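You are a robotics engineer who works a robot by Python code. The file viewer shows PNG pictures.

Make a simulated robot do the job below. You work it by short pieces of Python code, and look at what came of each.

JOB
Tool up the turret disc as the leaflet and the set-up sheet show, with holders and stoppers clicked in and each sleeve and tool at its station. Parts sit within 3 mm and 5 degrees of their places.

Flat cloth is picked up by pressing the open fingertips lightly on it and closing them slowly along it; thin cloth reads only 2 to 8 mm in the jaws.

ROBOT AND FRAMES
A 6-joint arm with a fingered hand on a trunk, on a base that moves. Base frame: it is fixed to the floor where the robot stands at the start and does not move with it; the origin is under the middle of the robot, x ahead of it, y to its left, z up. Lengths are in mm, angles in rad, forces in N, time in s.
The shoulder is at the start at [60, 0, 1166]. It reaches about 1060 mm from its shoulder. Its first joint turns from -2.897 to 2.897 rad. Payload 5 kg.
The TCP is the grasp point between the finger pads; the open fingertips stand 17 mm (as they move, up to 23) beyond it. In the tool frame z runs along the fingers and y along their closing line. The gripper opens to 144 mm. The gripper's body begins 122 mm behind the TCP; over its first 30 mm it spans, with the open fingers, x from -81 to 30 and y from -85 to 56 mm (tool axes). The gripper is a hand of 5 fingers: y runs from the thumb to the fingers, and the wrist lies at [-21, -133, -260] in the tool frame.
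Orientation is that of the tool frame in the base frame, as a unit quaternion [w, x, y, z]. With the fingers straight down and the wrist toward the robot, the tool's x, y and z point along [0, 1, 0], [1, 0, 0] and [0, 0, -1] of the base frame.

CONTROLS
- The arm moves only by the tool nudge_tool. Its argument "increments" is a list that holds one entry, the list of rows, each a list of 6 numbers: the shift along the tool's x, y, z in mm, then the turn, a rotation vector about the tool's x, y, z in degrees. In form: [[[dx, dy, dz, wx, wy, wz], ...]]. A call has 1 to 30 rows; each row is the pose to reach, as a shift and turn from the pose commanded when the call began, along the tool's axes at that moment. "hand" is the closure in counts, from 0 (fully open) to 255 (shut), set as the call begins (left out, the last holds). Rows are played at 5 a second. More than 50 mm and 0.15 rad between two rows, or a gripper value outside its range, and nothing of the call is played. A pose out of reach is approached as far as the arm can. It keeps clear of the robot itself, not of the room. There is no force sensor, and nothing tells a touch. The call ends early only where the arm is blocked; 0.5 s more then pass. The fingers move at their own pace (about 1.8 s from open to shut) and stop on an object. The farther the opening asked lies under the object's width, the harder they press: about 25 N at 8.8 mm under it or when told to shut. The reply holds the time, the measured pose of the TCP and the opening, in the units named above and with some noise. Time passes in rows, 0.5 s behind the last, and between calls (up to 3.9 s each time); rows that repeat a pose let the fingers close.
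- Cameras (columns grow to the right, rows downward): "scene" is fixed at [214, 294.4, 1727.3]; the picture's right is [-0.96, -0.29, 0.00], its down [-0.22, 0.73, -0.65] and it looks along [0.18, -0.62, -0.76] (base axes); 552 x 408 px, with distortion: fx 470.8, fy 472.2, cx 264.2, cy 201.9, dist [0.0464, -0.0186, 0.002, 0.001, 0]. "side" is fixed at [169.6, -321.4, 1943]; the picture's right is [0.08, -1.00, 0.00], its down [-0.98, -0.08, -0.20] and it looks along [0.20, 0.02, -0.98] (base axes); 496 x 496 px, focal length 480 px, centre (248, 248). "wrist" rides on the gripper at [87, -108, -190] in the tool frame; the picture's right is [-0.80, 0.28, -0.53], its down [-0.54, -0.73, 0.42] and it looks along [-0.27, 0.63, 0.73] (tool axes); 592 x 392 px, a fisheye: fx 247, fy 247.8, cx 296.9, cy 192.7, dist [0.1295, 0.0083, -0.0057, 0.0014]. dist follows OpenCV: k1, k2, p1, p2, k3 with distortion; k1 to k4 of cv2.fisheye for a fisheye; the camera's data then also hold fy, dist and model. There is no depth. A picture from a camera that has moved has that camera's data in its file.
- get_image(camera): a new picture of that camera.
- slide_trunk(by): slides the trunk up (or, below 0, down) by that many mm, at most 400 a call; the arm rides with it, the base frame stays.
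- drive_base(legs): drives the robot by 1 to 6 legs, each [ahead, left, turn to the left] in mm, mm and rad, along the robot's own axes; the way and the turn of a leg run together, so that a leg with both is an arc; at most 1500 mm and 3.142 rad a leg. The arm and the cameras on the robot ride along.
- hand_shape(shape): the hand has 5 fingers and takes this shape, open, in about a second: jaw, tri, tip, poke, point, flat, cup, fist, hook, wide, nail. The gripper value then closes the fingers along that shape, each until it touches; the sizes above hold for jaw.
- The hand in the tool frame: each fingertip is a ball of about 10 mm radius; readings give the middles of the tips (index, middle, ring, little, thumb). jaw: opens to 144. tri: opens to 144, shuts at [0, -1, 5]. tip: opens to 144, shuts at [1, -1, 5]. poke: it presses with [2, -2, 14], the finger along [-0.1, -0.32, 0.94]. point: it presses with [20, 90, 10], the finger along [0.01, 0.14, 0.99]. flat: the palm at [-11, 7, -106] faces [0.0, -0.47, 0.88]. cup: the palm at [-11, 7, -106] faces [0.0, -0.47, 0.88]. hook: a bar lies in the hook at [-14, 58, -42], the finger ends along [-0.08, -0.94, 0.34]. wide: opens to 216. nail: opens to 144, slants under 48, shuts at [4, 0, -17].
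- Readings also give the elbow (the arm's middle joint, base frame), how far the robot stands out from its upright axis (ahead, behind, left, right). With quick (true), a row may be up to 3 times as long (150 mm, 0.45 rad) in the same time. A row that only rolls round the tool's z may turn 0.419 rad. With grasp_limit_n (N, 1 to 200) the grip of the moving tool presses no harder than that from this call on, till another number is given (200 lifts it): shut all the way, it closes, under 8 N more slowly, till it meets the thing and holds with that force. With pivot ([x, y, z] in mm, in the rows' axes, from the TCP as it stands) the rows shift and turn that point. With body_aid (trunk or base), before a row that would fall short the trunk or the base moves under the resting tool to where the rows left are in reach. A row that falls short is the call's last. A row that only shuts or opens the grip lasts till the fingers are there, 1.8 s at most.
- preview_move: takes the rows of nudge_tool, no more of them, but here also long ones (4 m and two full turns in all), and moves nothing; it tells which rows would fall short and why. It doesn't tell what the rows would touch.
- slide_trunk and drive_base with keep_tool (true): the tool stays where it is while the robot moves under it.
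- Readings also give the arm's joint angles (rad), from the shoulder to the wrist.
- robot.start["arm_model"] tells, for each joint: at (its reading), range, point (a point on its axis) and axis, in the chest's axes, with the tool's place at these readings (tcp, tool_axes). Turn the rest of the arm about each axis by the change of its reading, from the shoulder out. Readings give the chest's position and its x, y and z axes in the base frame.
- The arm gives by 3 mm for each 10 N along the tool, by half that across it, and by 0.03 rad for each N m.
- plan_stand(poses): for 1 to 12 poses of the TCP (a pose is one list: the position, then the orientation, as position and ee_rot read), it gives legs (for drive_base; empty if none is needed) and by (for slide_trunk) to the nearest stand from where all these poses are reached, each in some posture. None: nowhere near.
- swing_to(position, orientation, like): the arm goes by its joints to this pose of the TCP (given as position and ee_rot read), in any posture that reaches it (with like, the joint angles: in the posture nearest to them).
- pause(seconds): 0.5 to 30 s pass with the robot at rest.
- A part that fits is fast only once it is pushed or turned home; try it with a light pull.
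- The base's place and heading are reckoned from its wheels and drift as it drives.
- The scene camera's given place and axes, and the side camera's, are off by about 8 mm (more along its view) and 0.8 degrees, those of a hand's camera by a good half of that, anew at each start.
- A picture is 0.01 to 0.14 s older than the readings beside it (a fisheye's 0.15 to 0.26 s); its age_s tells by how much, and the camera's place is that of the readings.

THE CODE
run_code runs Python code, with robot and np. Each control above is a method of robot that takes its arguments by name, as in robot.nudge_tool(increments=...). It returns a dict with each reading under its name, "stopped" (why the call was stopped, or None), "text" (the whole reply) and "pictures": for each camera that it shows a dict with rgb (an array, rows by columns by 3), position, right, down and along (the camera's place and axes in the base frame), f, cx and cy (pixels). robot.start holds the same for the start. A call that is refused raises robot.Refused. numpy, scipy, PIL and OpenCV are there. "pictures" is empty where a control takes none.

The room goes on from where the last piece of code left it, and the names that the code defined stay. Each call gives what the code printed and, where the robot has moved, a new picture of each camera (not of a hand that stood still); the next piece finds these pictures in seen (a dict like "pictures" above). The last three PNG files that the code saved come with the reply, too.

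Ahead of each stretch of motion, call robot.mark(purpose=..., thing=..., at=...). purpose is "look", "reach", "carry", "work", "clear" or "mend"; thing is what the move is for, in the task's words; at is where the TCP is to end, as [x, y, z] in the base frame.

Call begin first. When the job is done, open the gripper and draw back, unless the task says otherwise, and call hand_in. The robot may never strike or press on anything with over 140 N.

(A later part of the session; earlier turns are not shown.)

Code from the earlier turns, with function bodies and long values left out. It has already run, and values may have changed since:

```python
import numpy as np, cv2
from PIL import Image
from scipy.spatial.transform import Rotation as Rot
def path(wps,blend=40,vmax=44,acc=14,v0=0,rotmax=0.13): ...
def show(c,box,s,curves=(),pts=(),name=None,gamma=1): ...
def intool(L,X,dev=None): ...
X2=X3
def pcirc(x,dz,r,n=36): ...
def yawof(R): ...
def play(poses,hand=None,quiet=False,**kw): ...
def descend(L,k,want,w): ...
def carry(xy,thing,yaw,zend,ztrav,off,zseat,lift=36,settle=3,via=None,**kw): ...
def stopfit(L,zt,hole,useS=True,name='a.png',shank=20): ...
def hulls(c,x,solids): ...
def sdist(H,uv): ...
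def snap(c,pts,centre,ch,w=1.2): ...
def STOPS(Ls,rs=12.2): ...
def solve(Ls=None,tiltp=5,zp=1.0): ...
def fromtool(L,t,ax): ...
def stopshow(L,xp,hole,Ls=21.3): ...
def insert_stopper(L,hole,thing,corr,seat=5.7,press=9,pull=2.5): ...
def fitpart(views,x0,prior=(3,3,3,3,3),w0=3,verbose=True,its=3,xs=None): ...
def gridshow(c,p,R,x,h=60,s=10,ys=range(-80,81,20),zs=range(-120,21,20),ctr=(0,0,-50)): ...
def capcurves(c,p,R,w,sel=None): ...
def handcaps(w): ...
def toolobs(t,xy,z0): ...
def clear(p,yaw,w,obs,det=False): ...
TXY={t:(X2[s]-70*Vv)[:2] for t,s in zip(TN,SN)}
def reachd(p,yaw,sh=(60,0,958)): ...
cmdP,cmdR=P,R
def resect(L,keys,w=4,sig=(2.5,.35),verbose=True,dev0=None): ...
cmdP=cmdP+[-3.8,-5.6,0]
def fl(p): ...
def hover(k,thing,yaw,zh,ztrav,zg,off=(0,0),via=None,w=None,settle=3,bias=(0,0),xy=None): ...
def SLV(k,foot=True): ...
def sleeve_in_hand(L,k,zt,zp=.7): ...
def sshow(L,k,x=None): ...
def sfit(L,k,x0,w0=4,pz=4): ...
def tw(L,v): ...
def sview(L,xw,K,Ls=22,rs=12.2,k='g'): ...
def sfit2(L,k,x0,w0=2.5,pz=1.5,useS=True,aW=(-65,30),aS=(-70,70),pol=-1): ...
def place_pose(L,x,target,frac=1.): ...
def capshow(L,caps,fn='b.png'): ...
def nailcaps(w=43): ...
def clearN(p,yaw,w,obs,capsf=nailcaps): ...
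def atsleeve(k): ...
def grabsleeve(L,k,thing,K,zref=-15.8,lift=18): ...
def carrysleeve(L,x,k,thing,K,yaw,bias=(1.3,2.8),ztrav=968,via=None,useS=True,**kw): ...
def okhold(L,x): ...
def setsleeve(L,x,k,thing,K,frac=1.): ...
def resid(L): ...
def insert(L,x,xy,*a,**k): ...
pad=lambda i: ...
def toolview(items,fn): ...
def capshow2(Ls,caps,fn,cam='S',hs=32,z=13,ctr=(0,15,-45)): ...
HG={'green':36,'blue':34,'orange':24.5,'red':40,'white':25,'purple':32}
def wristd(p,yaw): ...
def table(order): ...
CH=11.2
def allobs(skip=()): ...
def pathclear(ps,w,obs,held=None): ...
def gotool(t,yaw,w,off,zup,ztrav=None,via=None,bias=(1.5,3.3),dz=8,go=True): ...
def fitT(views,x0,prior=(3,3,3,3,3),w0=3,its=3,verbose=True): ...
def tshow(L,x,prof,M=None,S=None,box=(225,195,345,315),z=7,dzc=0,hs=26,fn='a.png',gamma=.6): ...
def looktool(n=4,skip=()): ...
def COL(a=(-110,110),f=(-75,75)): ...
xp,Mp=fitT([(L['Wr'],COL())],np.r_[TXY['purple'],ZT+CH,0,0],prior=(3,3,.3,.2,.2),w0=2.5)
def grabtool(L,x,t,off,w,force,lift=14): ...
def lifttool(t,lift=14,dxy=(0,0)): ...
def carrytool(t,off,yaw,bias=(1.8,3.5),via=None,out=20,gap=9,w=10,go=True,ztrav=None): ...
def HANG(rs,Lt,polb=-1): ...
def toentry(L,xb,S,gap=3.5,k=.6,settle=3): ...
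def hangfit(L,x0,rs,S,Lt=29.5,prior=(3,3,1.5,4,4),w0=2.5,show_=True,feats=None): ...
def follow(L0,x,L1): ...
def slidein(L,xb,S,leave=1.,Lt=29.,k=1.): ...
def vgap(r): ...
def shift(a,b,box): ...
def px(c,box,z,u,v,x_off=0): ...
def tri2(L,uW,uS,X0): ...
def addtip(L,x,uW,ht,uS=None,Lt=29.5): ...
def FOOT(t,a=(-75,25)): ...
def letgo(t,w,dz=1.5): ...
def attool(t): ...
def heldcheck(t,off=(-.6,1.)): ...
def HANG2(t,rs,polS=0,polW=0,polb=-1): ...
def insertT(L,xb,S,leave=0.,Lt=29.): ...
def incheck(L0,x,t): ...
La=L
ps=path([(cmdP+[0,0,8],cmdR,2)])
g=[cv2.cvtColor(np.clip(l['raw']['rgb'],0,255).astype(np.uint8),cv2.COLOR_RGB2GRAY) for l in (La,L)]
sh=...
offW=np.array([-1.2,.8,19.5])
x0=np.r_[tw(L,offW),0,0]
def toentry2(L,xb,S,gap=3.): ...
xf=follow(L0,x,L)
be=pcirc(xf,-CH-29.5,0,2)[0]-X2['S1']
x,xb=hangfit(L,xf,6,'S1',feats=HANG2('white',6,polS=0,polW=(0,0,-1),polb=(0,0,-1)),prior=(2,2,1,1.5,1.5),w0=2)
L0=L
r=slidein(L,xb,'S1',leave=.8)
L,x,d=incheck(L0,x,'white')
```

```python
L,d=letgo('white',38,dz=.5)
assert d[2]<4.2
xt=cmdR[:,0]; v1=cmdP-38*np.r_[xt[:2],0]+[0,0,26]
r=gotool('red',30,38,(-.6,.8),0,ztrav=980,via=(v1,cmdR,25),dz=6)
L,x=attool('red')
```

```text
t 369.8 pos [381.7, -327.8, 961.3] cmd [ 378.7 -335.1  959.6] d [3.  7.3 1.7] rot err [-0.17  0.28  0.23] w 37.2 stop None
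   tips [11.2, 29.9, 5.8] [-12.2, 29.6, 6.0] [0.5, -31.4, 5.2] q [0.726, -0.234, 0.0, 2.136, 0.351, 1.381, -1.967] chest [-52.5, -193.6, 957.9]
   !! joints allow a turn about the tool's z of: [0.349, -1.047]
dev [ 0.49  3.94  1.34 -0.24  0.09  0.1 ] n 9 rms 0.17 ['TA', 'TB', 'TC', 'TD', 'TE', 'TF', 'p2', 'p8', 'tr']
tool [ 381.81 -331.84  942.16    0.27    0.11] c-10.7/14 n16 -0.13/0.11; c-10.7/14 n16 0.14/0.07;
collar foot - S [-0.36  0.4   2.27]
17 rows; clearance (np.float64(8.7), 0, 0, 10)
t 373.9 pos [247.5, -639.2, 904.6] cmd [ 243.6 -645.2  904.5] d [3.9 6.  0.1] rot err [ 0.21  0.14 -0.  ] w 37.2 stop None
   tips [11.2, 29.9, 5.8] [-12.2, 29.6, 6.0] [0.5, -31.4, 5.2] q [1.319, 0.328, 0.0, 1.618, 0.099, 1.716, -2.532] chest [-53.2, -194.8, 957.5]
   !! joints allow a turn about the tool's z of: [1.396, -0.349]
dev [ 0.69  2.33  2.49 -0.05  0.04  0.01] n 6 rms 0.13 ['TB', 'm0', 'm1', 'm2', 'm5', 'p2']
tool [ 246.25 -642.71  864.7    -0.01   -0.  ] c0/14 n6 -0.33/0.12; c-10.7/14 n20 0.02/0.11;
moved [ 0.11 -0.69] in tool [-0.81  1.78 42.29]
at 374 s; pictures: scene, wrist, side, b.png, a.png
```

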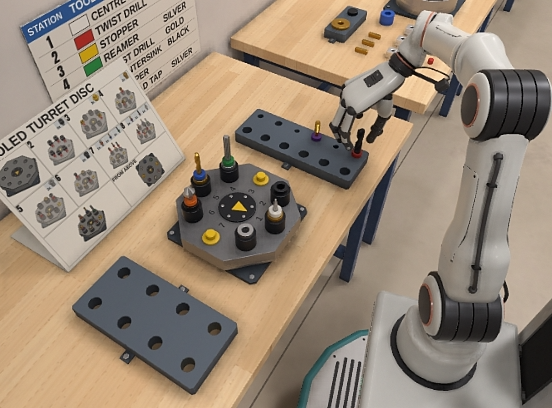

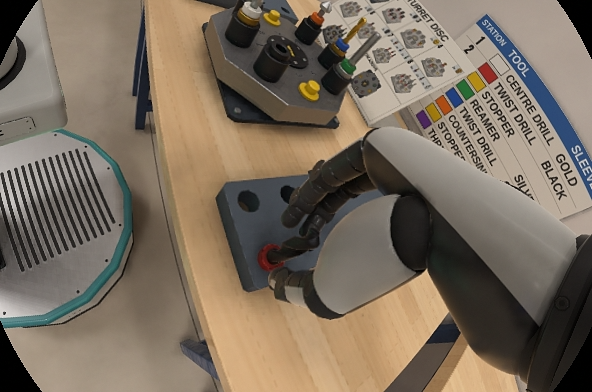

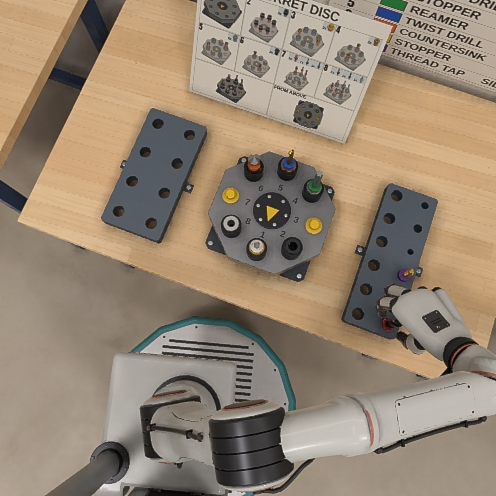

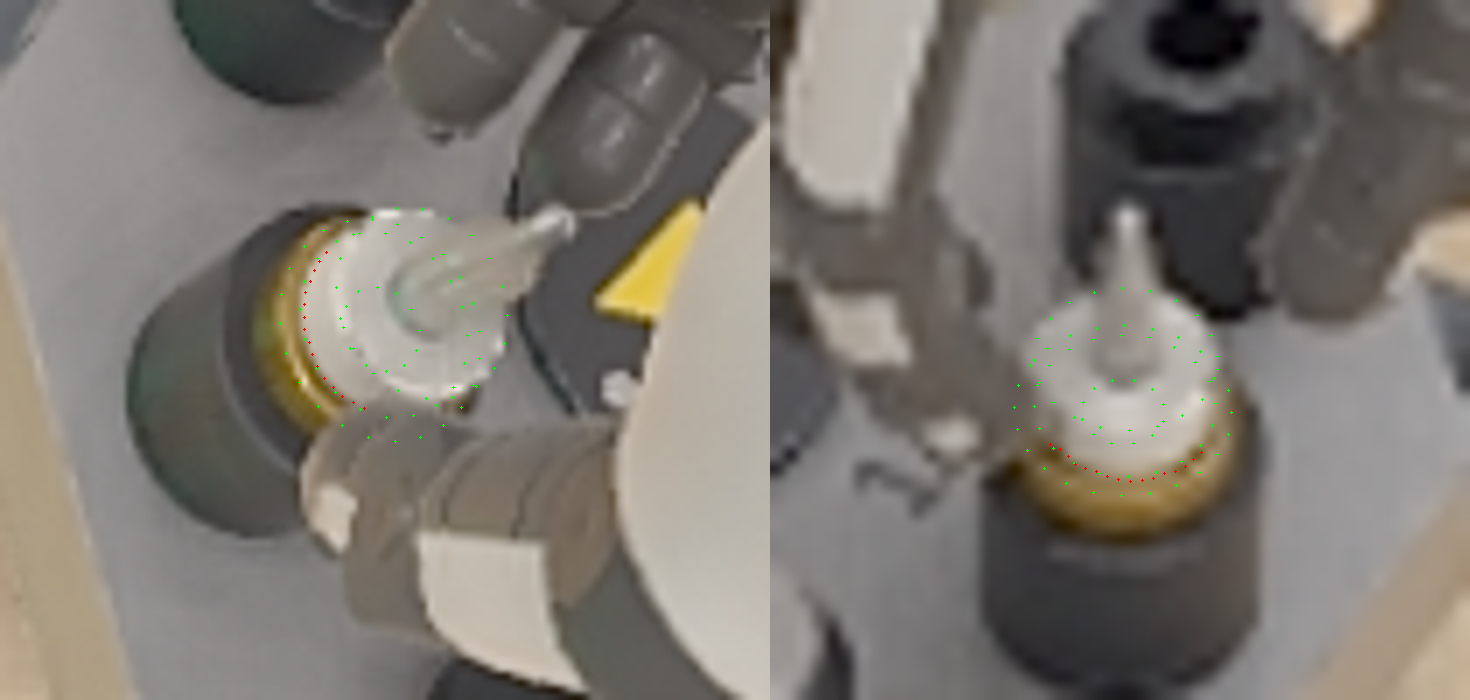

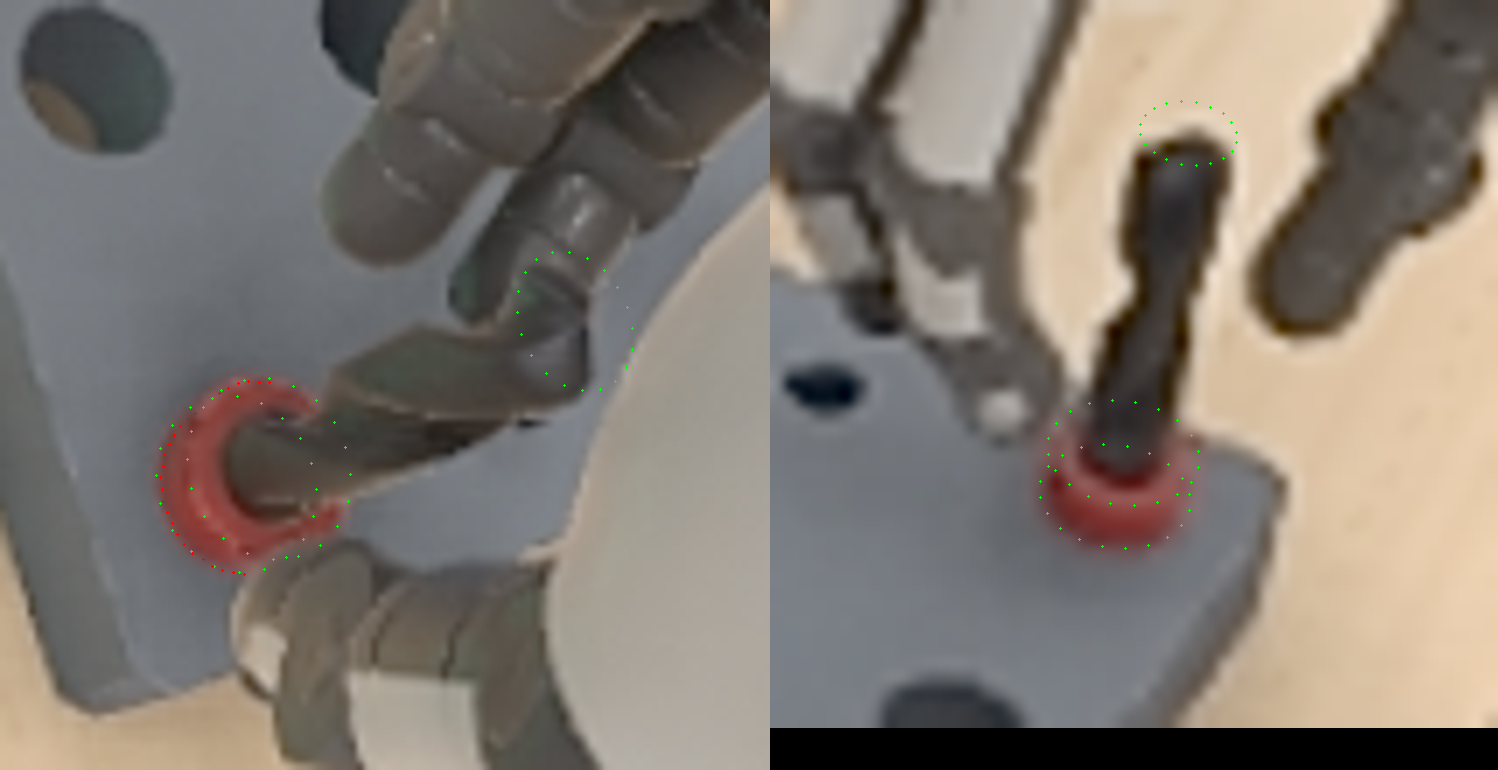

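```python
TXY['red']=x[:2].copy()
r=grabtool(L,x,'red',(-.6,.5),30,12); vgap(r)
assert 5<r['gripper_width']<16
r=lifttool('red'); vgap(r)
L,x=heldcheck('red',(-.6,.3))
o=intool(L,x[:3]); assert 31<o[2]<37 and r['gripper_width']>5
offR=np.array([-.6,0,33.5])
r=carrytool('red',offR,30,out=18,w=10,bias=(1.8,3.3)); vgap(r)
L=looktool(5)
x0=np.r_[tw(L,offR),0,0]
x,xb=hangfit(L,x0,9.1,'S2',feats=HANG2('red',9.1))
tshow(L,x,[(73,8.5)],box=(215,205,335,305),z=8,dzc=5,hs=28,fn='b.png')
```

```text
move [ 1.21  0.46 -8.49]
t 375.0 pos [247.2, -639.2, 896.3] cmd [ 244.9 -644.7  896. ] d [2.3 5.5 0.3] rot err [ 0.21  0.14 -0.  ] w 32.6 stop None
   tips [12.3, 24.8, 4.7] [-12.4, 24.9, 5.4] [-0.4, -25.4, 4.5] q [1.319, 0.337, 0.0, 1.632, 0.112, 1.693, -2.536] chest [-53.2, -194.8, 957.5]
   !! joints allow a turn about the tool's z of: [1.396, -0.349]
t 377.1 pos [247.3, -639.1, 896.3] cmd [ 244.9 -644.7  896. ] d [2.4 5.6 0.3] rot err [ 0.21  0.14 -0.  ] w 6.0 stop None
   tips [13.0, 11.7, 5.4] [-13.0, 9.0, 4.9] [-1.1, -18.1, 4.0] q [1.319, 0.337, 0.0, 1.632, 0.112, 1.693, -2.536] chest [-53.2, -194.8, 957.5]
   !! joints allow a turn about the tool's z of: [1.396, -0.349]
spread 26.1 R 17.3 thumb to line 28.2
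t 378.4 pos [248.2, -638.5, 910.0] cmd [ 244.9 -644.7  910. ] d [ 3.3  6.2 -0. ] rot err [ 0.21  0.14 -0.  ] w 4.3 stop None
   tips [13.0, 11.2, 7.2] [-13.0, 9.0, 4.9] [-1.0, -16.9, 3.9] q [1.316, 0.323, 0.0, 1.614, 0.094, 1.724, -2.529] chest [-53.2, -194.8, 957.5]
   !! joints allow a turn about the tool's z of: [1.396, -0.349]
spread 26.1 R 16.7 thumb to line 26.8
dev [ 1.38  3.61  2.58 -0.14 -0.   -0.06] n 7 rms 0.16 ['TB', 'm0', 'm1', 'm2', 'm4', 'm5', 'p2']
tool [ 247.07 -641.93  878.87   -1.14   -0.12] c0/14 n6 -0.14/0.06; c-10.7/14 n15 -0.00/0.06;
in tool [-1.05  0.36 33.73] lifted 14.2
Traceback (most recent call last):
  File "code143", line 7, in <module>
    o=intool(L,x[:3]); assert 31<o[2]<37 and r['gripper_width']>5
                              ^^^^^^^^^^^^^^^^^^^^^^^^^^^^^^^^^^^
AssertionError
at 378 s; pictures: scene, wrist, side, a.png
```

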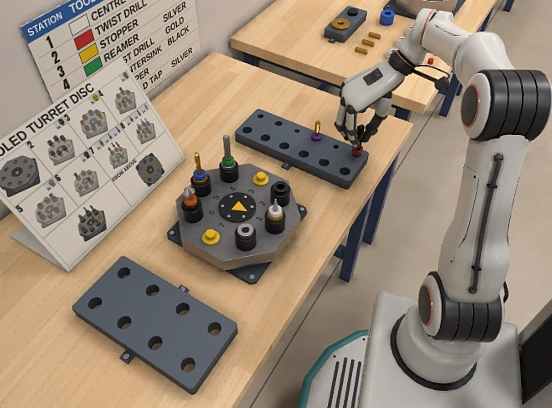

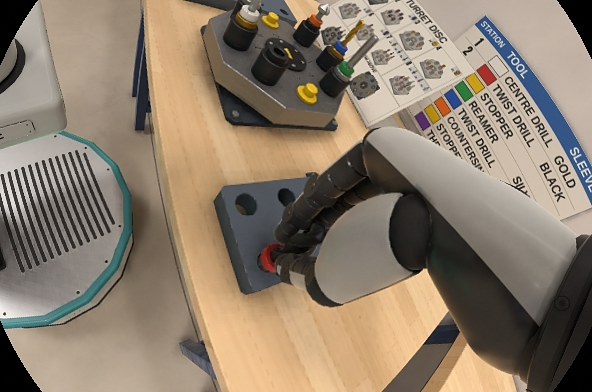

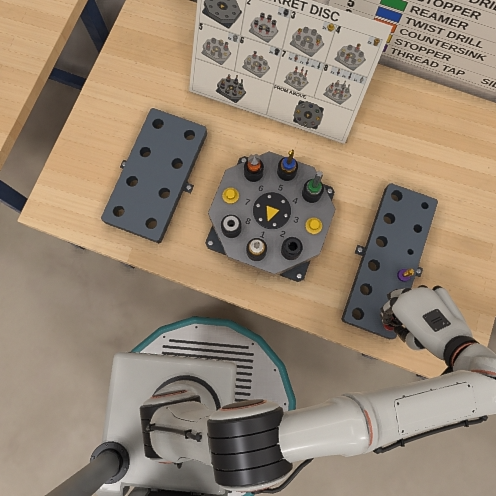

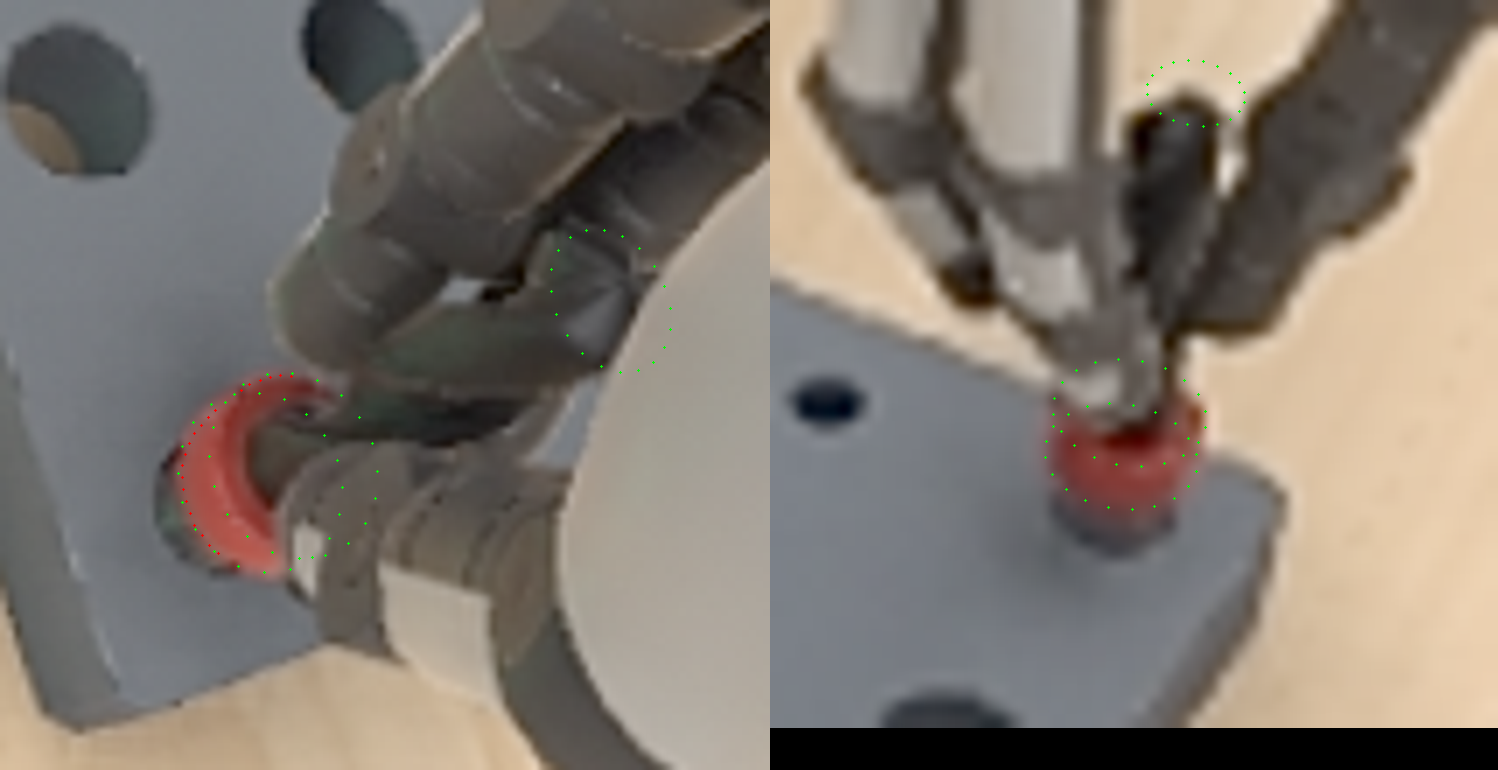

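```python
offR=np.array([-.8,0,33.5])
r=carrytool('red',offR,30,out=18,w=8,bias=(1.8,3.3)); vgap(r)
L=looktool(5)
x0=np.r_[tw(L,offR),0,0]
x,xb=hangfit(L,x0,9.1,'S2',feats=HANG2('red',9.1))
tshow(L,x,[(72,8.3)],box=(215,205,335,305),z=8,dzc=5,hs=28,fn='b.png')
```

```text
17 rows; clearance ((np.float64(53.9), 16, 0, 9), (np.float64(8.3), 16, 11))
t 382.7 pos [392.3, -406.1, 1011.8] cmd [ 388.6 -412.5 1012. ] d [ 3.7  6.4 -0.2] rot err [ 0.06  0.1  -0.  ] w 5.6 stop None
   tips [12.3, 11.1, 6.7] [-11.7, 8.5, 4.7] [0.1, -16.5, 3.9] q [0.813, -0.115, 0.0, 1.88, 0.215, 1.518, -1.944] chest [-53.0, -193.7, 958.2]
   !! joints allow a turn about the tool's z of: [3.665, -0.873]
spread 24.1 R 16.0 thumb to line 26.1
dev [ 3.22  5.08  0.66 -0.04 -0.   -0.04] n 12 rms 0.17 ['TA', 'TB', 'TC', 'TD', 'TE', 'TF', 'm3', 'm4', 'm5', 'p2', 'p8', 'tr']
tool [ 390.7  -408.3   982.96   -1.7     1.17] c-10.7/14 n15 0.02/0.13; s-39.2/-1 n6 -0.03/0.06; s-39.2/1 n6 0.07/0.08; c-40.7/9.1 n21 0.07/0.09; c-10.7/14 n22 0.10/0.16; s-39.2/-1 n10 0.22/0.23; s-39.2/1 n12 0.25/0.25; c-40.7/9.1 n21 0.04/0.14;
bottom-S [-0.97  0.39 13.  ] collar in tool [-0.16 -1.43 29.71]
at 383 s; pictures: scene, wrist, side, a.png, b.png
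```

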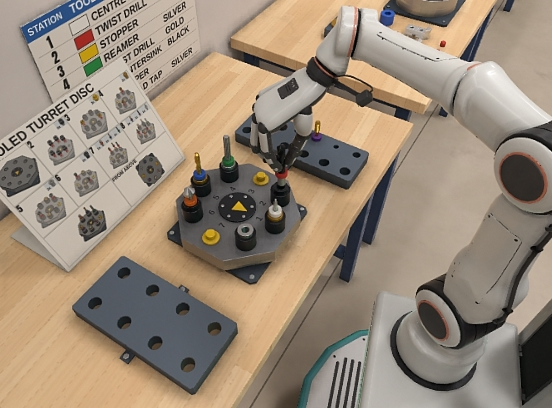

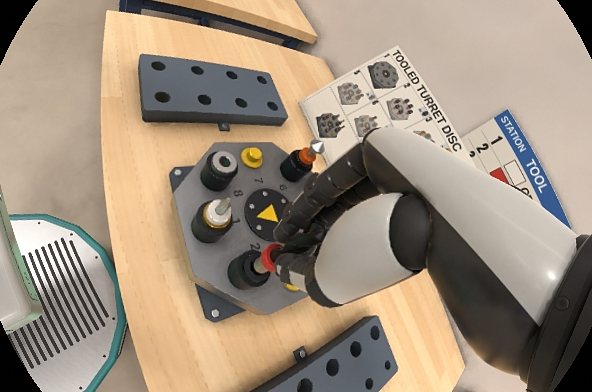

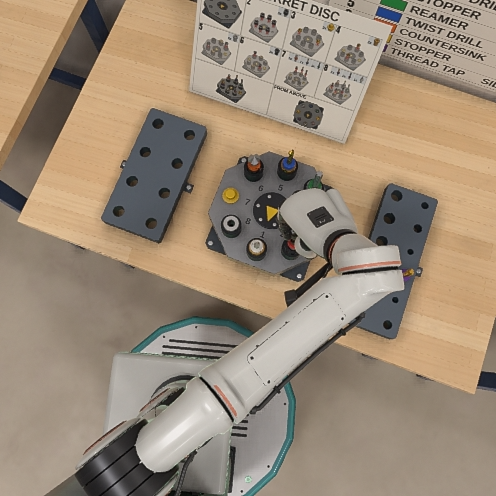

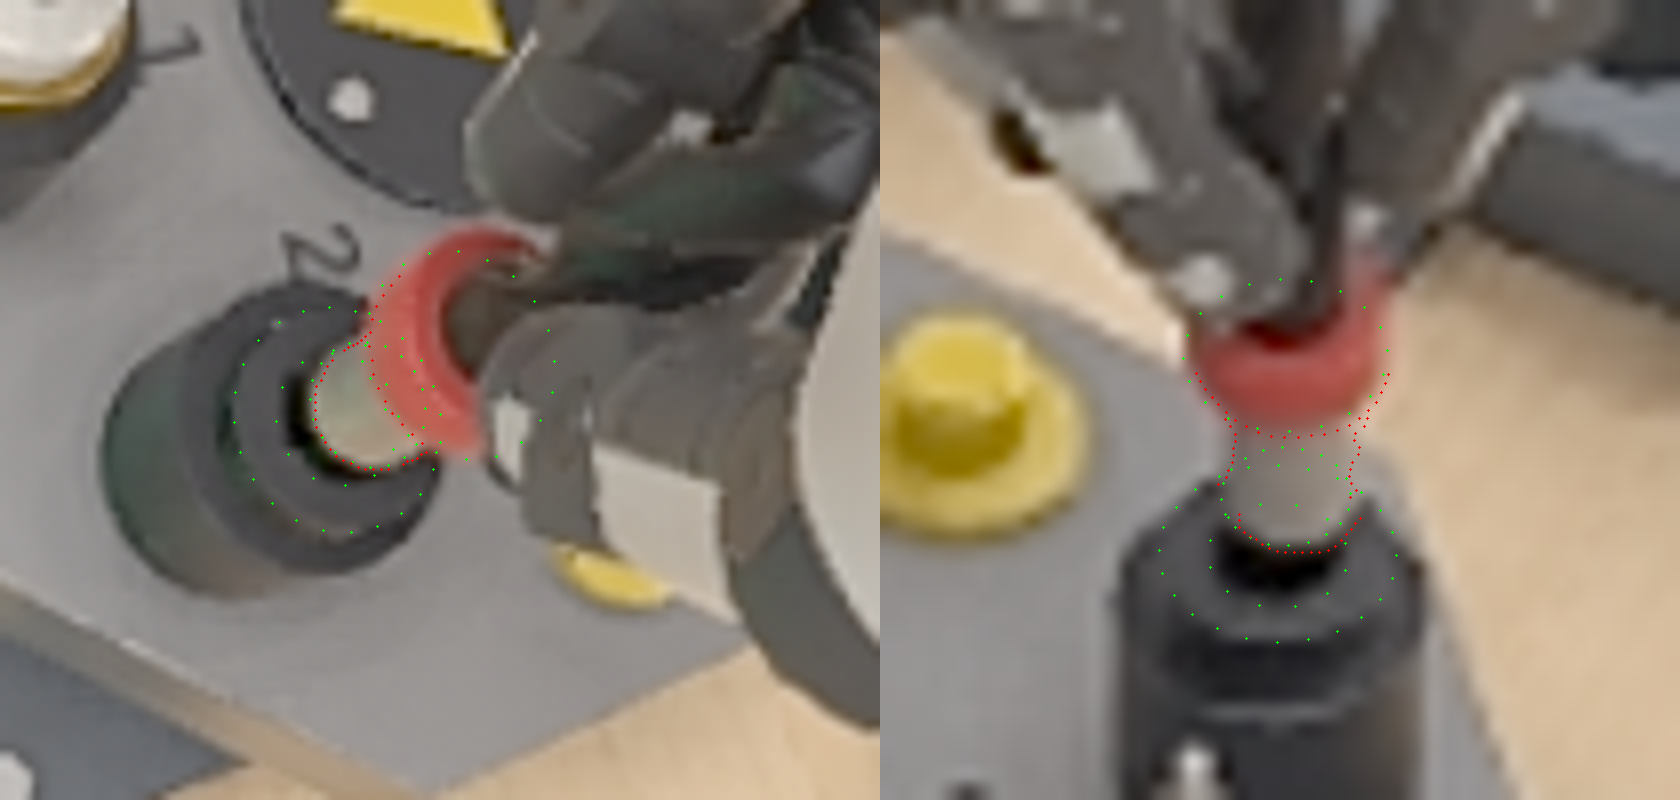

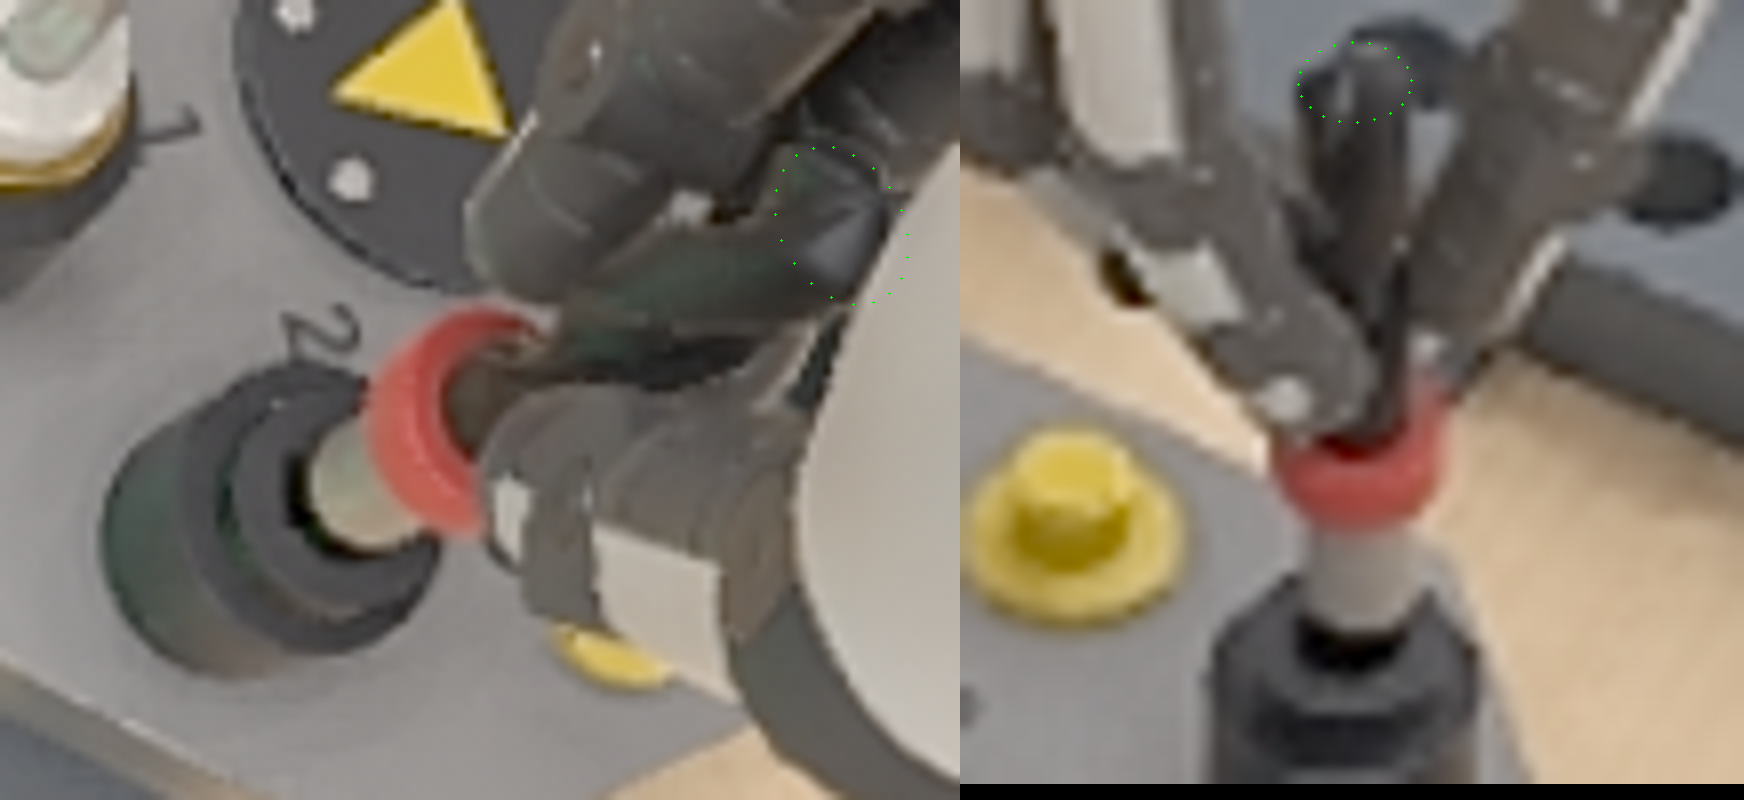

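```python
L0=L; r=toentry2(L,xb,'S2')
L=looktool(4); xf=follow(L0,x,L); be=pcirc(xf,-CH-29.5,0,2)[0]-X2['S2']; print('expected bottom-S',be.round(2))
x,xb=hangfit(L,xf,9.1,'S2',feats=HANG2('red',9.1),prior=(2,2,1,1.5,1.5),w0=2)
Image.open('a.png').save('b.png')
assert np.linalg.norm((xb[:3]-X2['S2']-be)[:2])<1.3 and np.linalg.norm((xb[:3]-X2['S2'])[:2])<2.5
L0=L; r=slidein(L,xb,'S2',leave=1.)
L,x,d=incheck(L0,x,'red')
```

```text
hyst [1.13 1.17] shift [ 0.66 -1.31 -9.93] turn [ 1.7 -1.2 -0. ]
t 384.3 pos [393.0, -408.6, 1001.2] cmd [ 389.3 -413.8 1002.1] d [ 3.7  5.2 -0.9] rot err [-0.12  0.26  0.  ] w 5.5 stop None
   tips [12.3, 11.1, 6.7] [-11.7, 8.5, 4.7] [0.1, -16.5, 3.9] q [0.836, -0.098, 0.0, 1.899, 0.255, 1.513, -1.984] chest [-52.9, -193.8, 958.2]
   !! joints allow a turn about the tool's z of: [3.84, -0.873]
dev [ 2.34  3.23  0.41 -0.36 -0.01 -0.03] n 12 rms 0.21 ['TA', 'TB', 'TC', 'TD', 'TE', 'TF', 'm3', 'm4', 'm5', 'p2', 'p8', 'tr']
expected bottom-S [ 0.27 -1.06  2.77]
tool [ 391.15 -410.61  972.77   -0.6    -0.25] c-10.7/14 n15 -0.06/0.05; s-39.2/-1 n6 0.05/0.05; s-39.2/1 n6 0.03/0.10; c-40.7/9.1 n21 0.06/0.14; c-10.7/14 n22 0.08/0.05; s-39.2/-1 n10 0.09/0.18; s-39.2/1 n9 -0.09/0.05; c-40.7/9.1 n21 0.00/0.11;
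bottom-S [ 0.5  -1.13  2.79] collar in tool [-0.08 -1.32 29.7 ]
slide [-0.5   1.13] -30.8
t 386.2 pos [390.9, -407.5, 973.3] cmd [ 388.8 -412.7  971.3] d [2.1 5.2 2. ] rot err [-0.07  0.1  -0.  ] w 3.9 stop None
   tips [12.3, 11.1, 6.7] [-11.7, 8.5, 4.7] [0.1, -16.5, 3.9] q [0.838, -0.091, 0.0, 1.963, 0.298, 1.443, -2.011] chest [-52.9, -193.7, 958.3]
   !! joints allow a turn about the tool's z of: [5.061, -0.873]
dev [ 1.44  2.69  1.65 -0.27 -0.03 -0.03] n 11 rms 0.11 ['TA', 'TB', 'TC', 'TD', 'TE', 'TF', 'm3', 'm4', 'm5', 'p2', 'p8']
tool [ 390.3  -409.42  943.06   -0.57   -0.29] c-10.7/14 n14 -0.00/0.06; c-10.7/14 n16 0.02/0.05;
collar foot - S [-0.48  0.37  2.58] slip [ 0.53  0.56 -0.17]
at 386 s; pictures: scene, wrist, side, b.png, a.png
```

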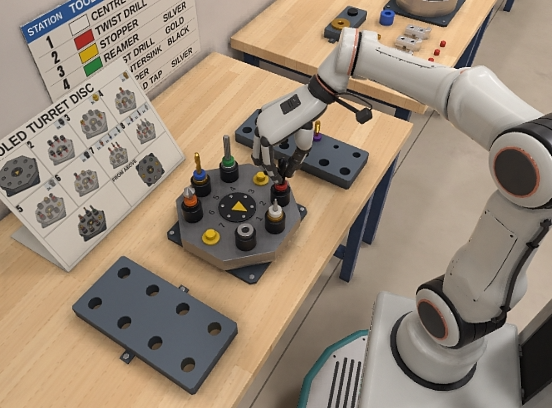

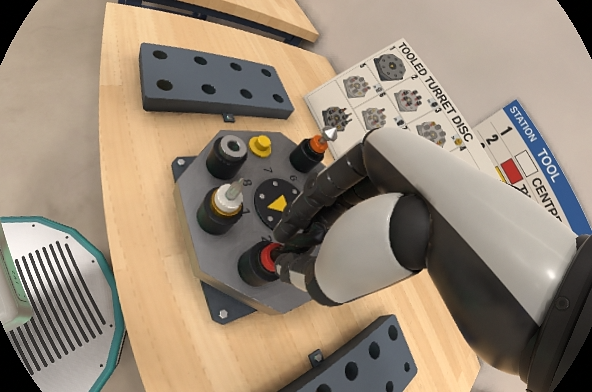

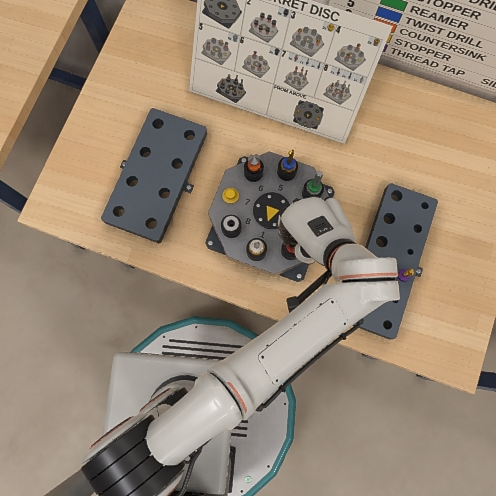

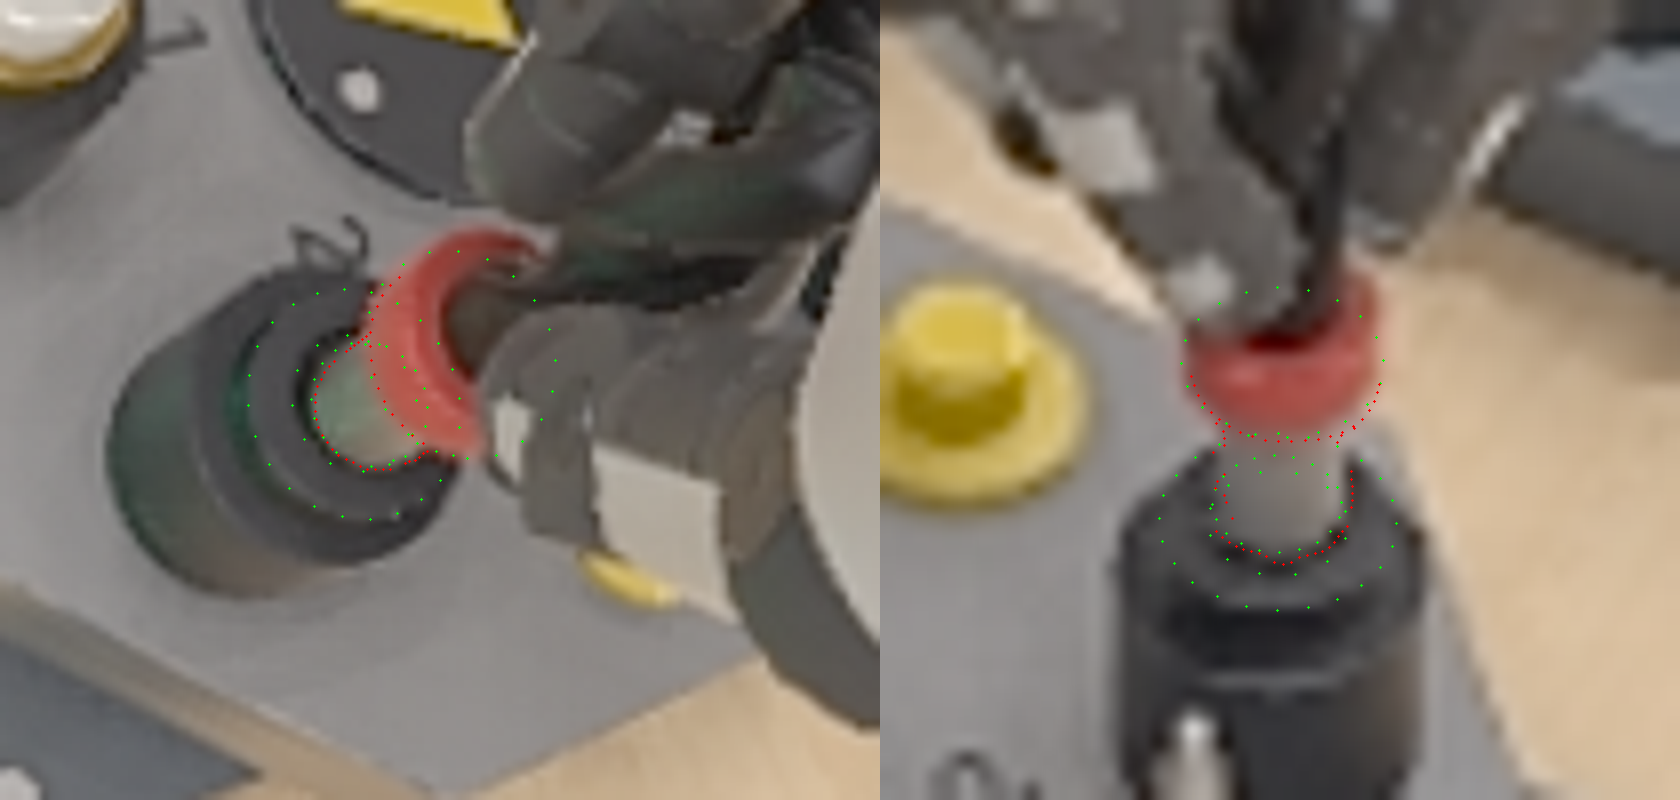

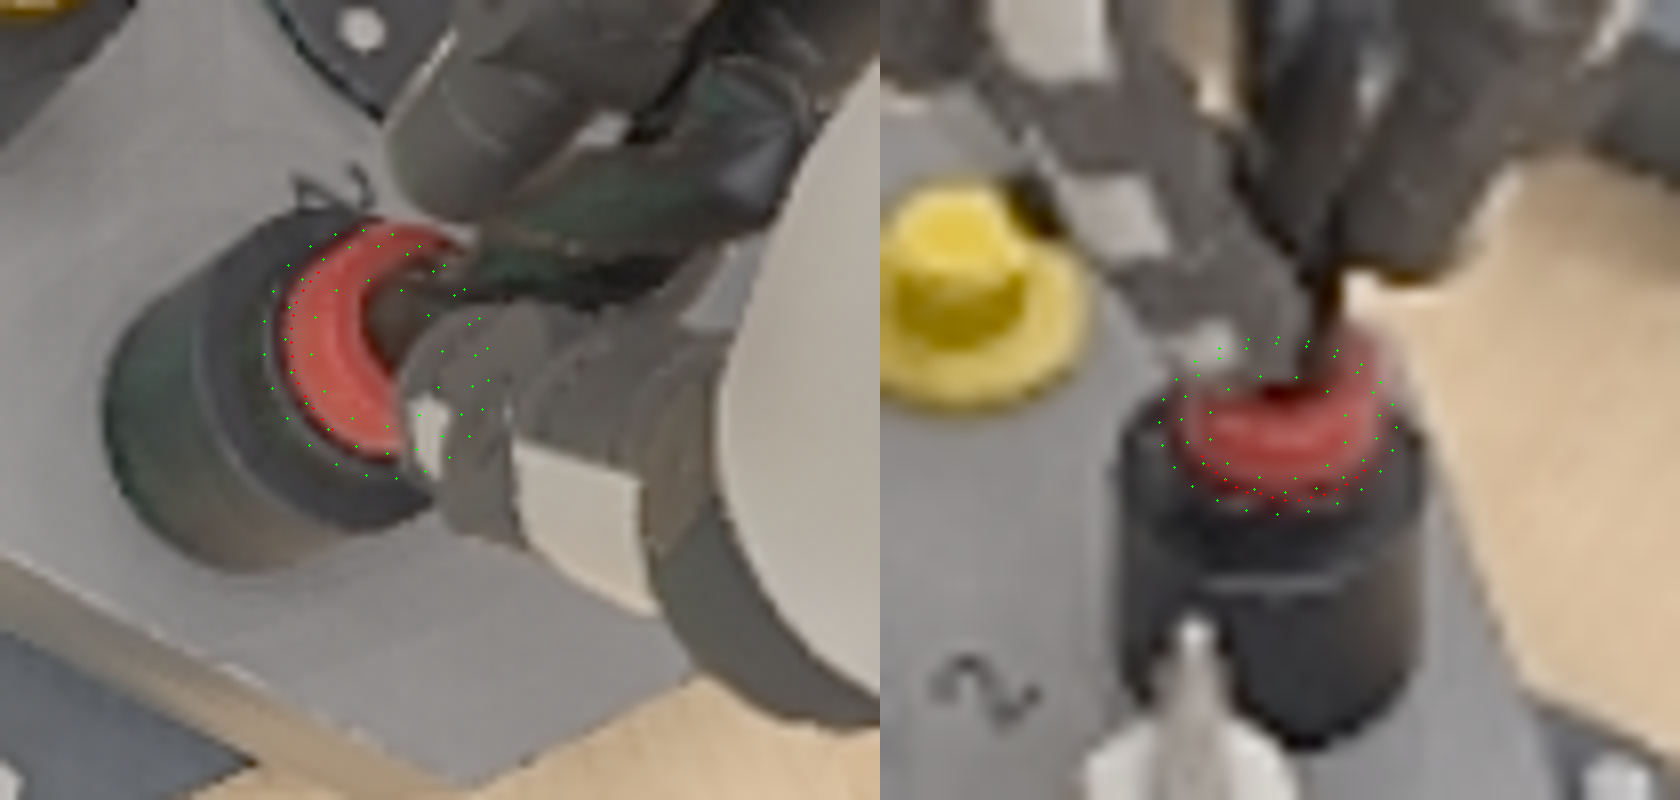

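```python
L,d=letgo('red',42,dz=0)
assert d[2]<4.2
xt=cmdR[:,0]; v1=cmdP-70*np.r_[xt[:2],0]+[0,0,2]
TXY['purple']=xp[:2].copy()
r=gotool('purple',30,42,(-.6,.8),0,ztrav=955,via=(v1,cmdR,25),dz=6)
L,x=attool('purple')
```

```text
t 388.0 pos [390.5, -408.1, 971.6] cmd [ 388.8 -412.7  971.3] d [1.7 4.6 0.3] rot err [-0.12  0.26  0.  ] w 42.1 stop None
   tips [12.8, 31.0, 6.3] [-11.7, 31.0, 5.1] [0.2, -33.1, 3.6] q [0.84, -0.089, 0.0, 1.963, 0.297, 1.443, -2.012] chest [-53.0, -193.7, 958.2]
   !! joints allow a turn about the tool's z of: [5.061, -0.873]
dev [ 0.31  2.37  0.83 -0.35 -0.03 -0.04] n 12 rms 0.17 ['TA', 'TB', 'TC', 'TD', 'TE', 'TF', 'm3', 'm4', 'm5', 'p2', 'p8', 'tr']
tool [ 390.64 -409.68  942.38    0.08    0.08] c-10.7/14 n16 -0.03/0.10; c-10.7/14 n16 0.06/0.08;
collar foot - S [-0.21  0.23  1.89]
15 rows; clearance (np.float64(10.7), 1, 0, 11)
t 391.8 pos [362.0, -670.6, 902.2] cmd [ 358.4 -676.4  902.5] d [ 3.6  5.8 -0.3] rot err [ 0.1  -0.06  0.1 ] w 41.8 stop None
   tips [12.8, 31.0, 6.3] [-12.5, 30.6, 6.7] [0.2, -33.1, 3.6] q [1.152, 0.522, 0.0, 1.344, 0.147, 1.677, -2.34] chest [-52.6, -196.3, 960.0]
   !! joints allow a turn about the tool's z of: [1.222, -0.524]
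dev [ 2.32  2.01  0.8   0.04 -0.06  0.19] n 5 rms 0.09 ['m0', 'm1', 'm2', 'm5', 'p2']
tool [ 362.81 -674.2   864.7    -0.01   -0.  ] c0/14 n6 -0.05/0.10; c0/14 n4 0.17/0.18; c-10.7/14 n17 0.03/0.09;
moved [ 1.94 -1.03] in tool [-0.95  1.85 38.6 ]
at 392 s; pictures: scene, wrist, side, b.png, a.png
```

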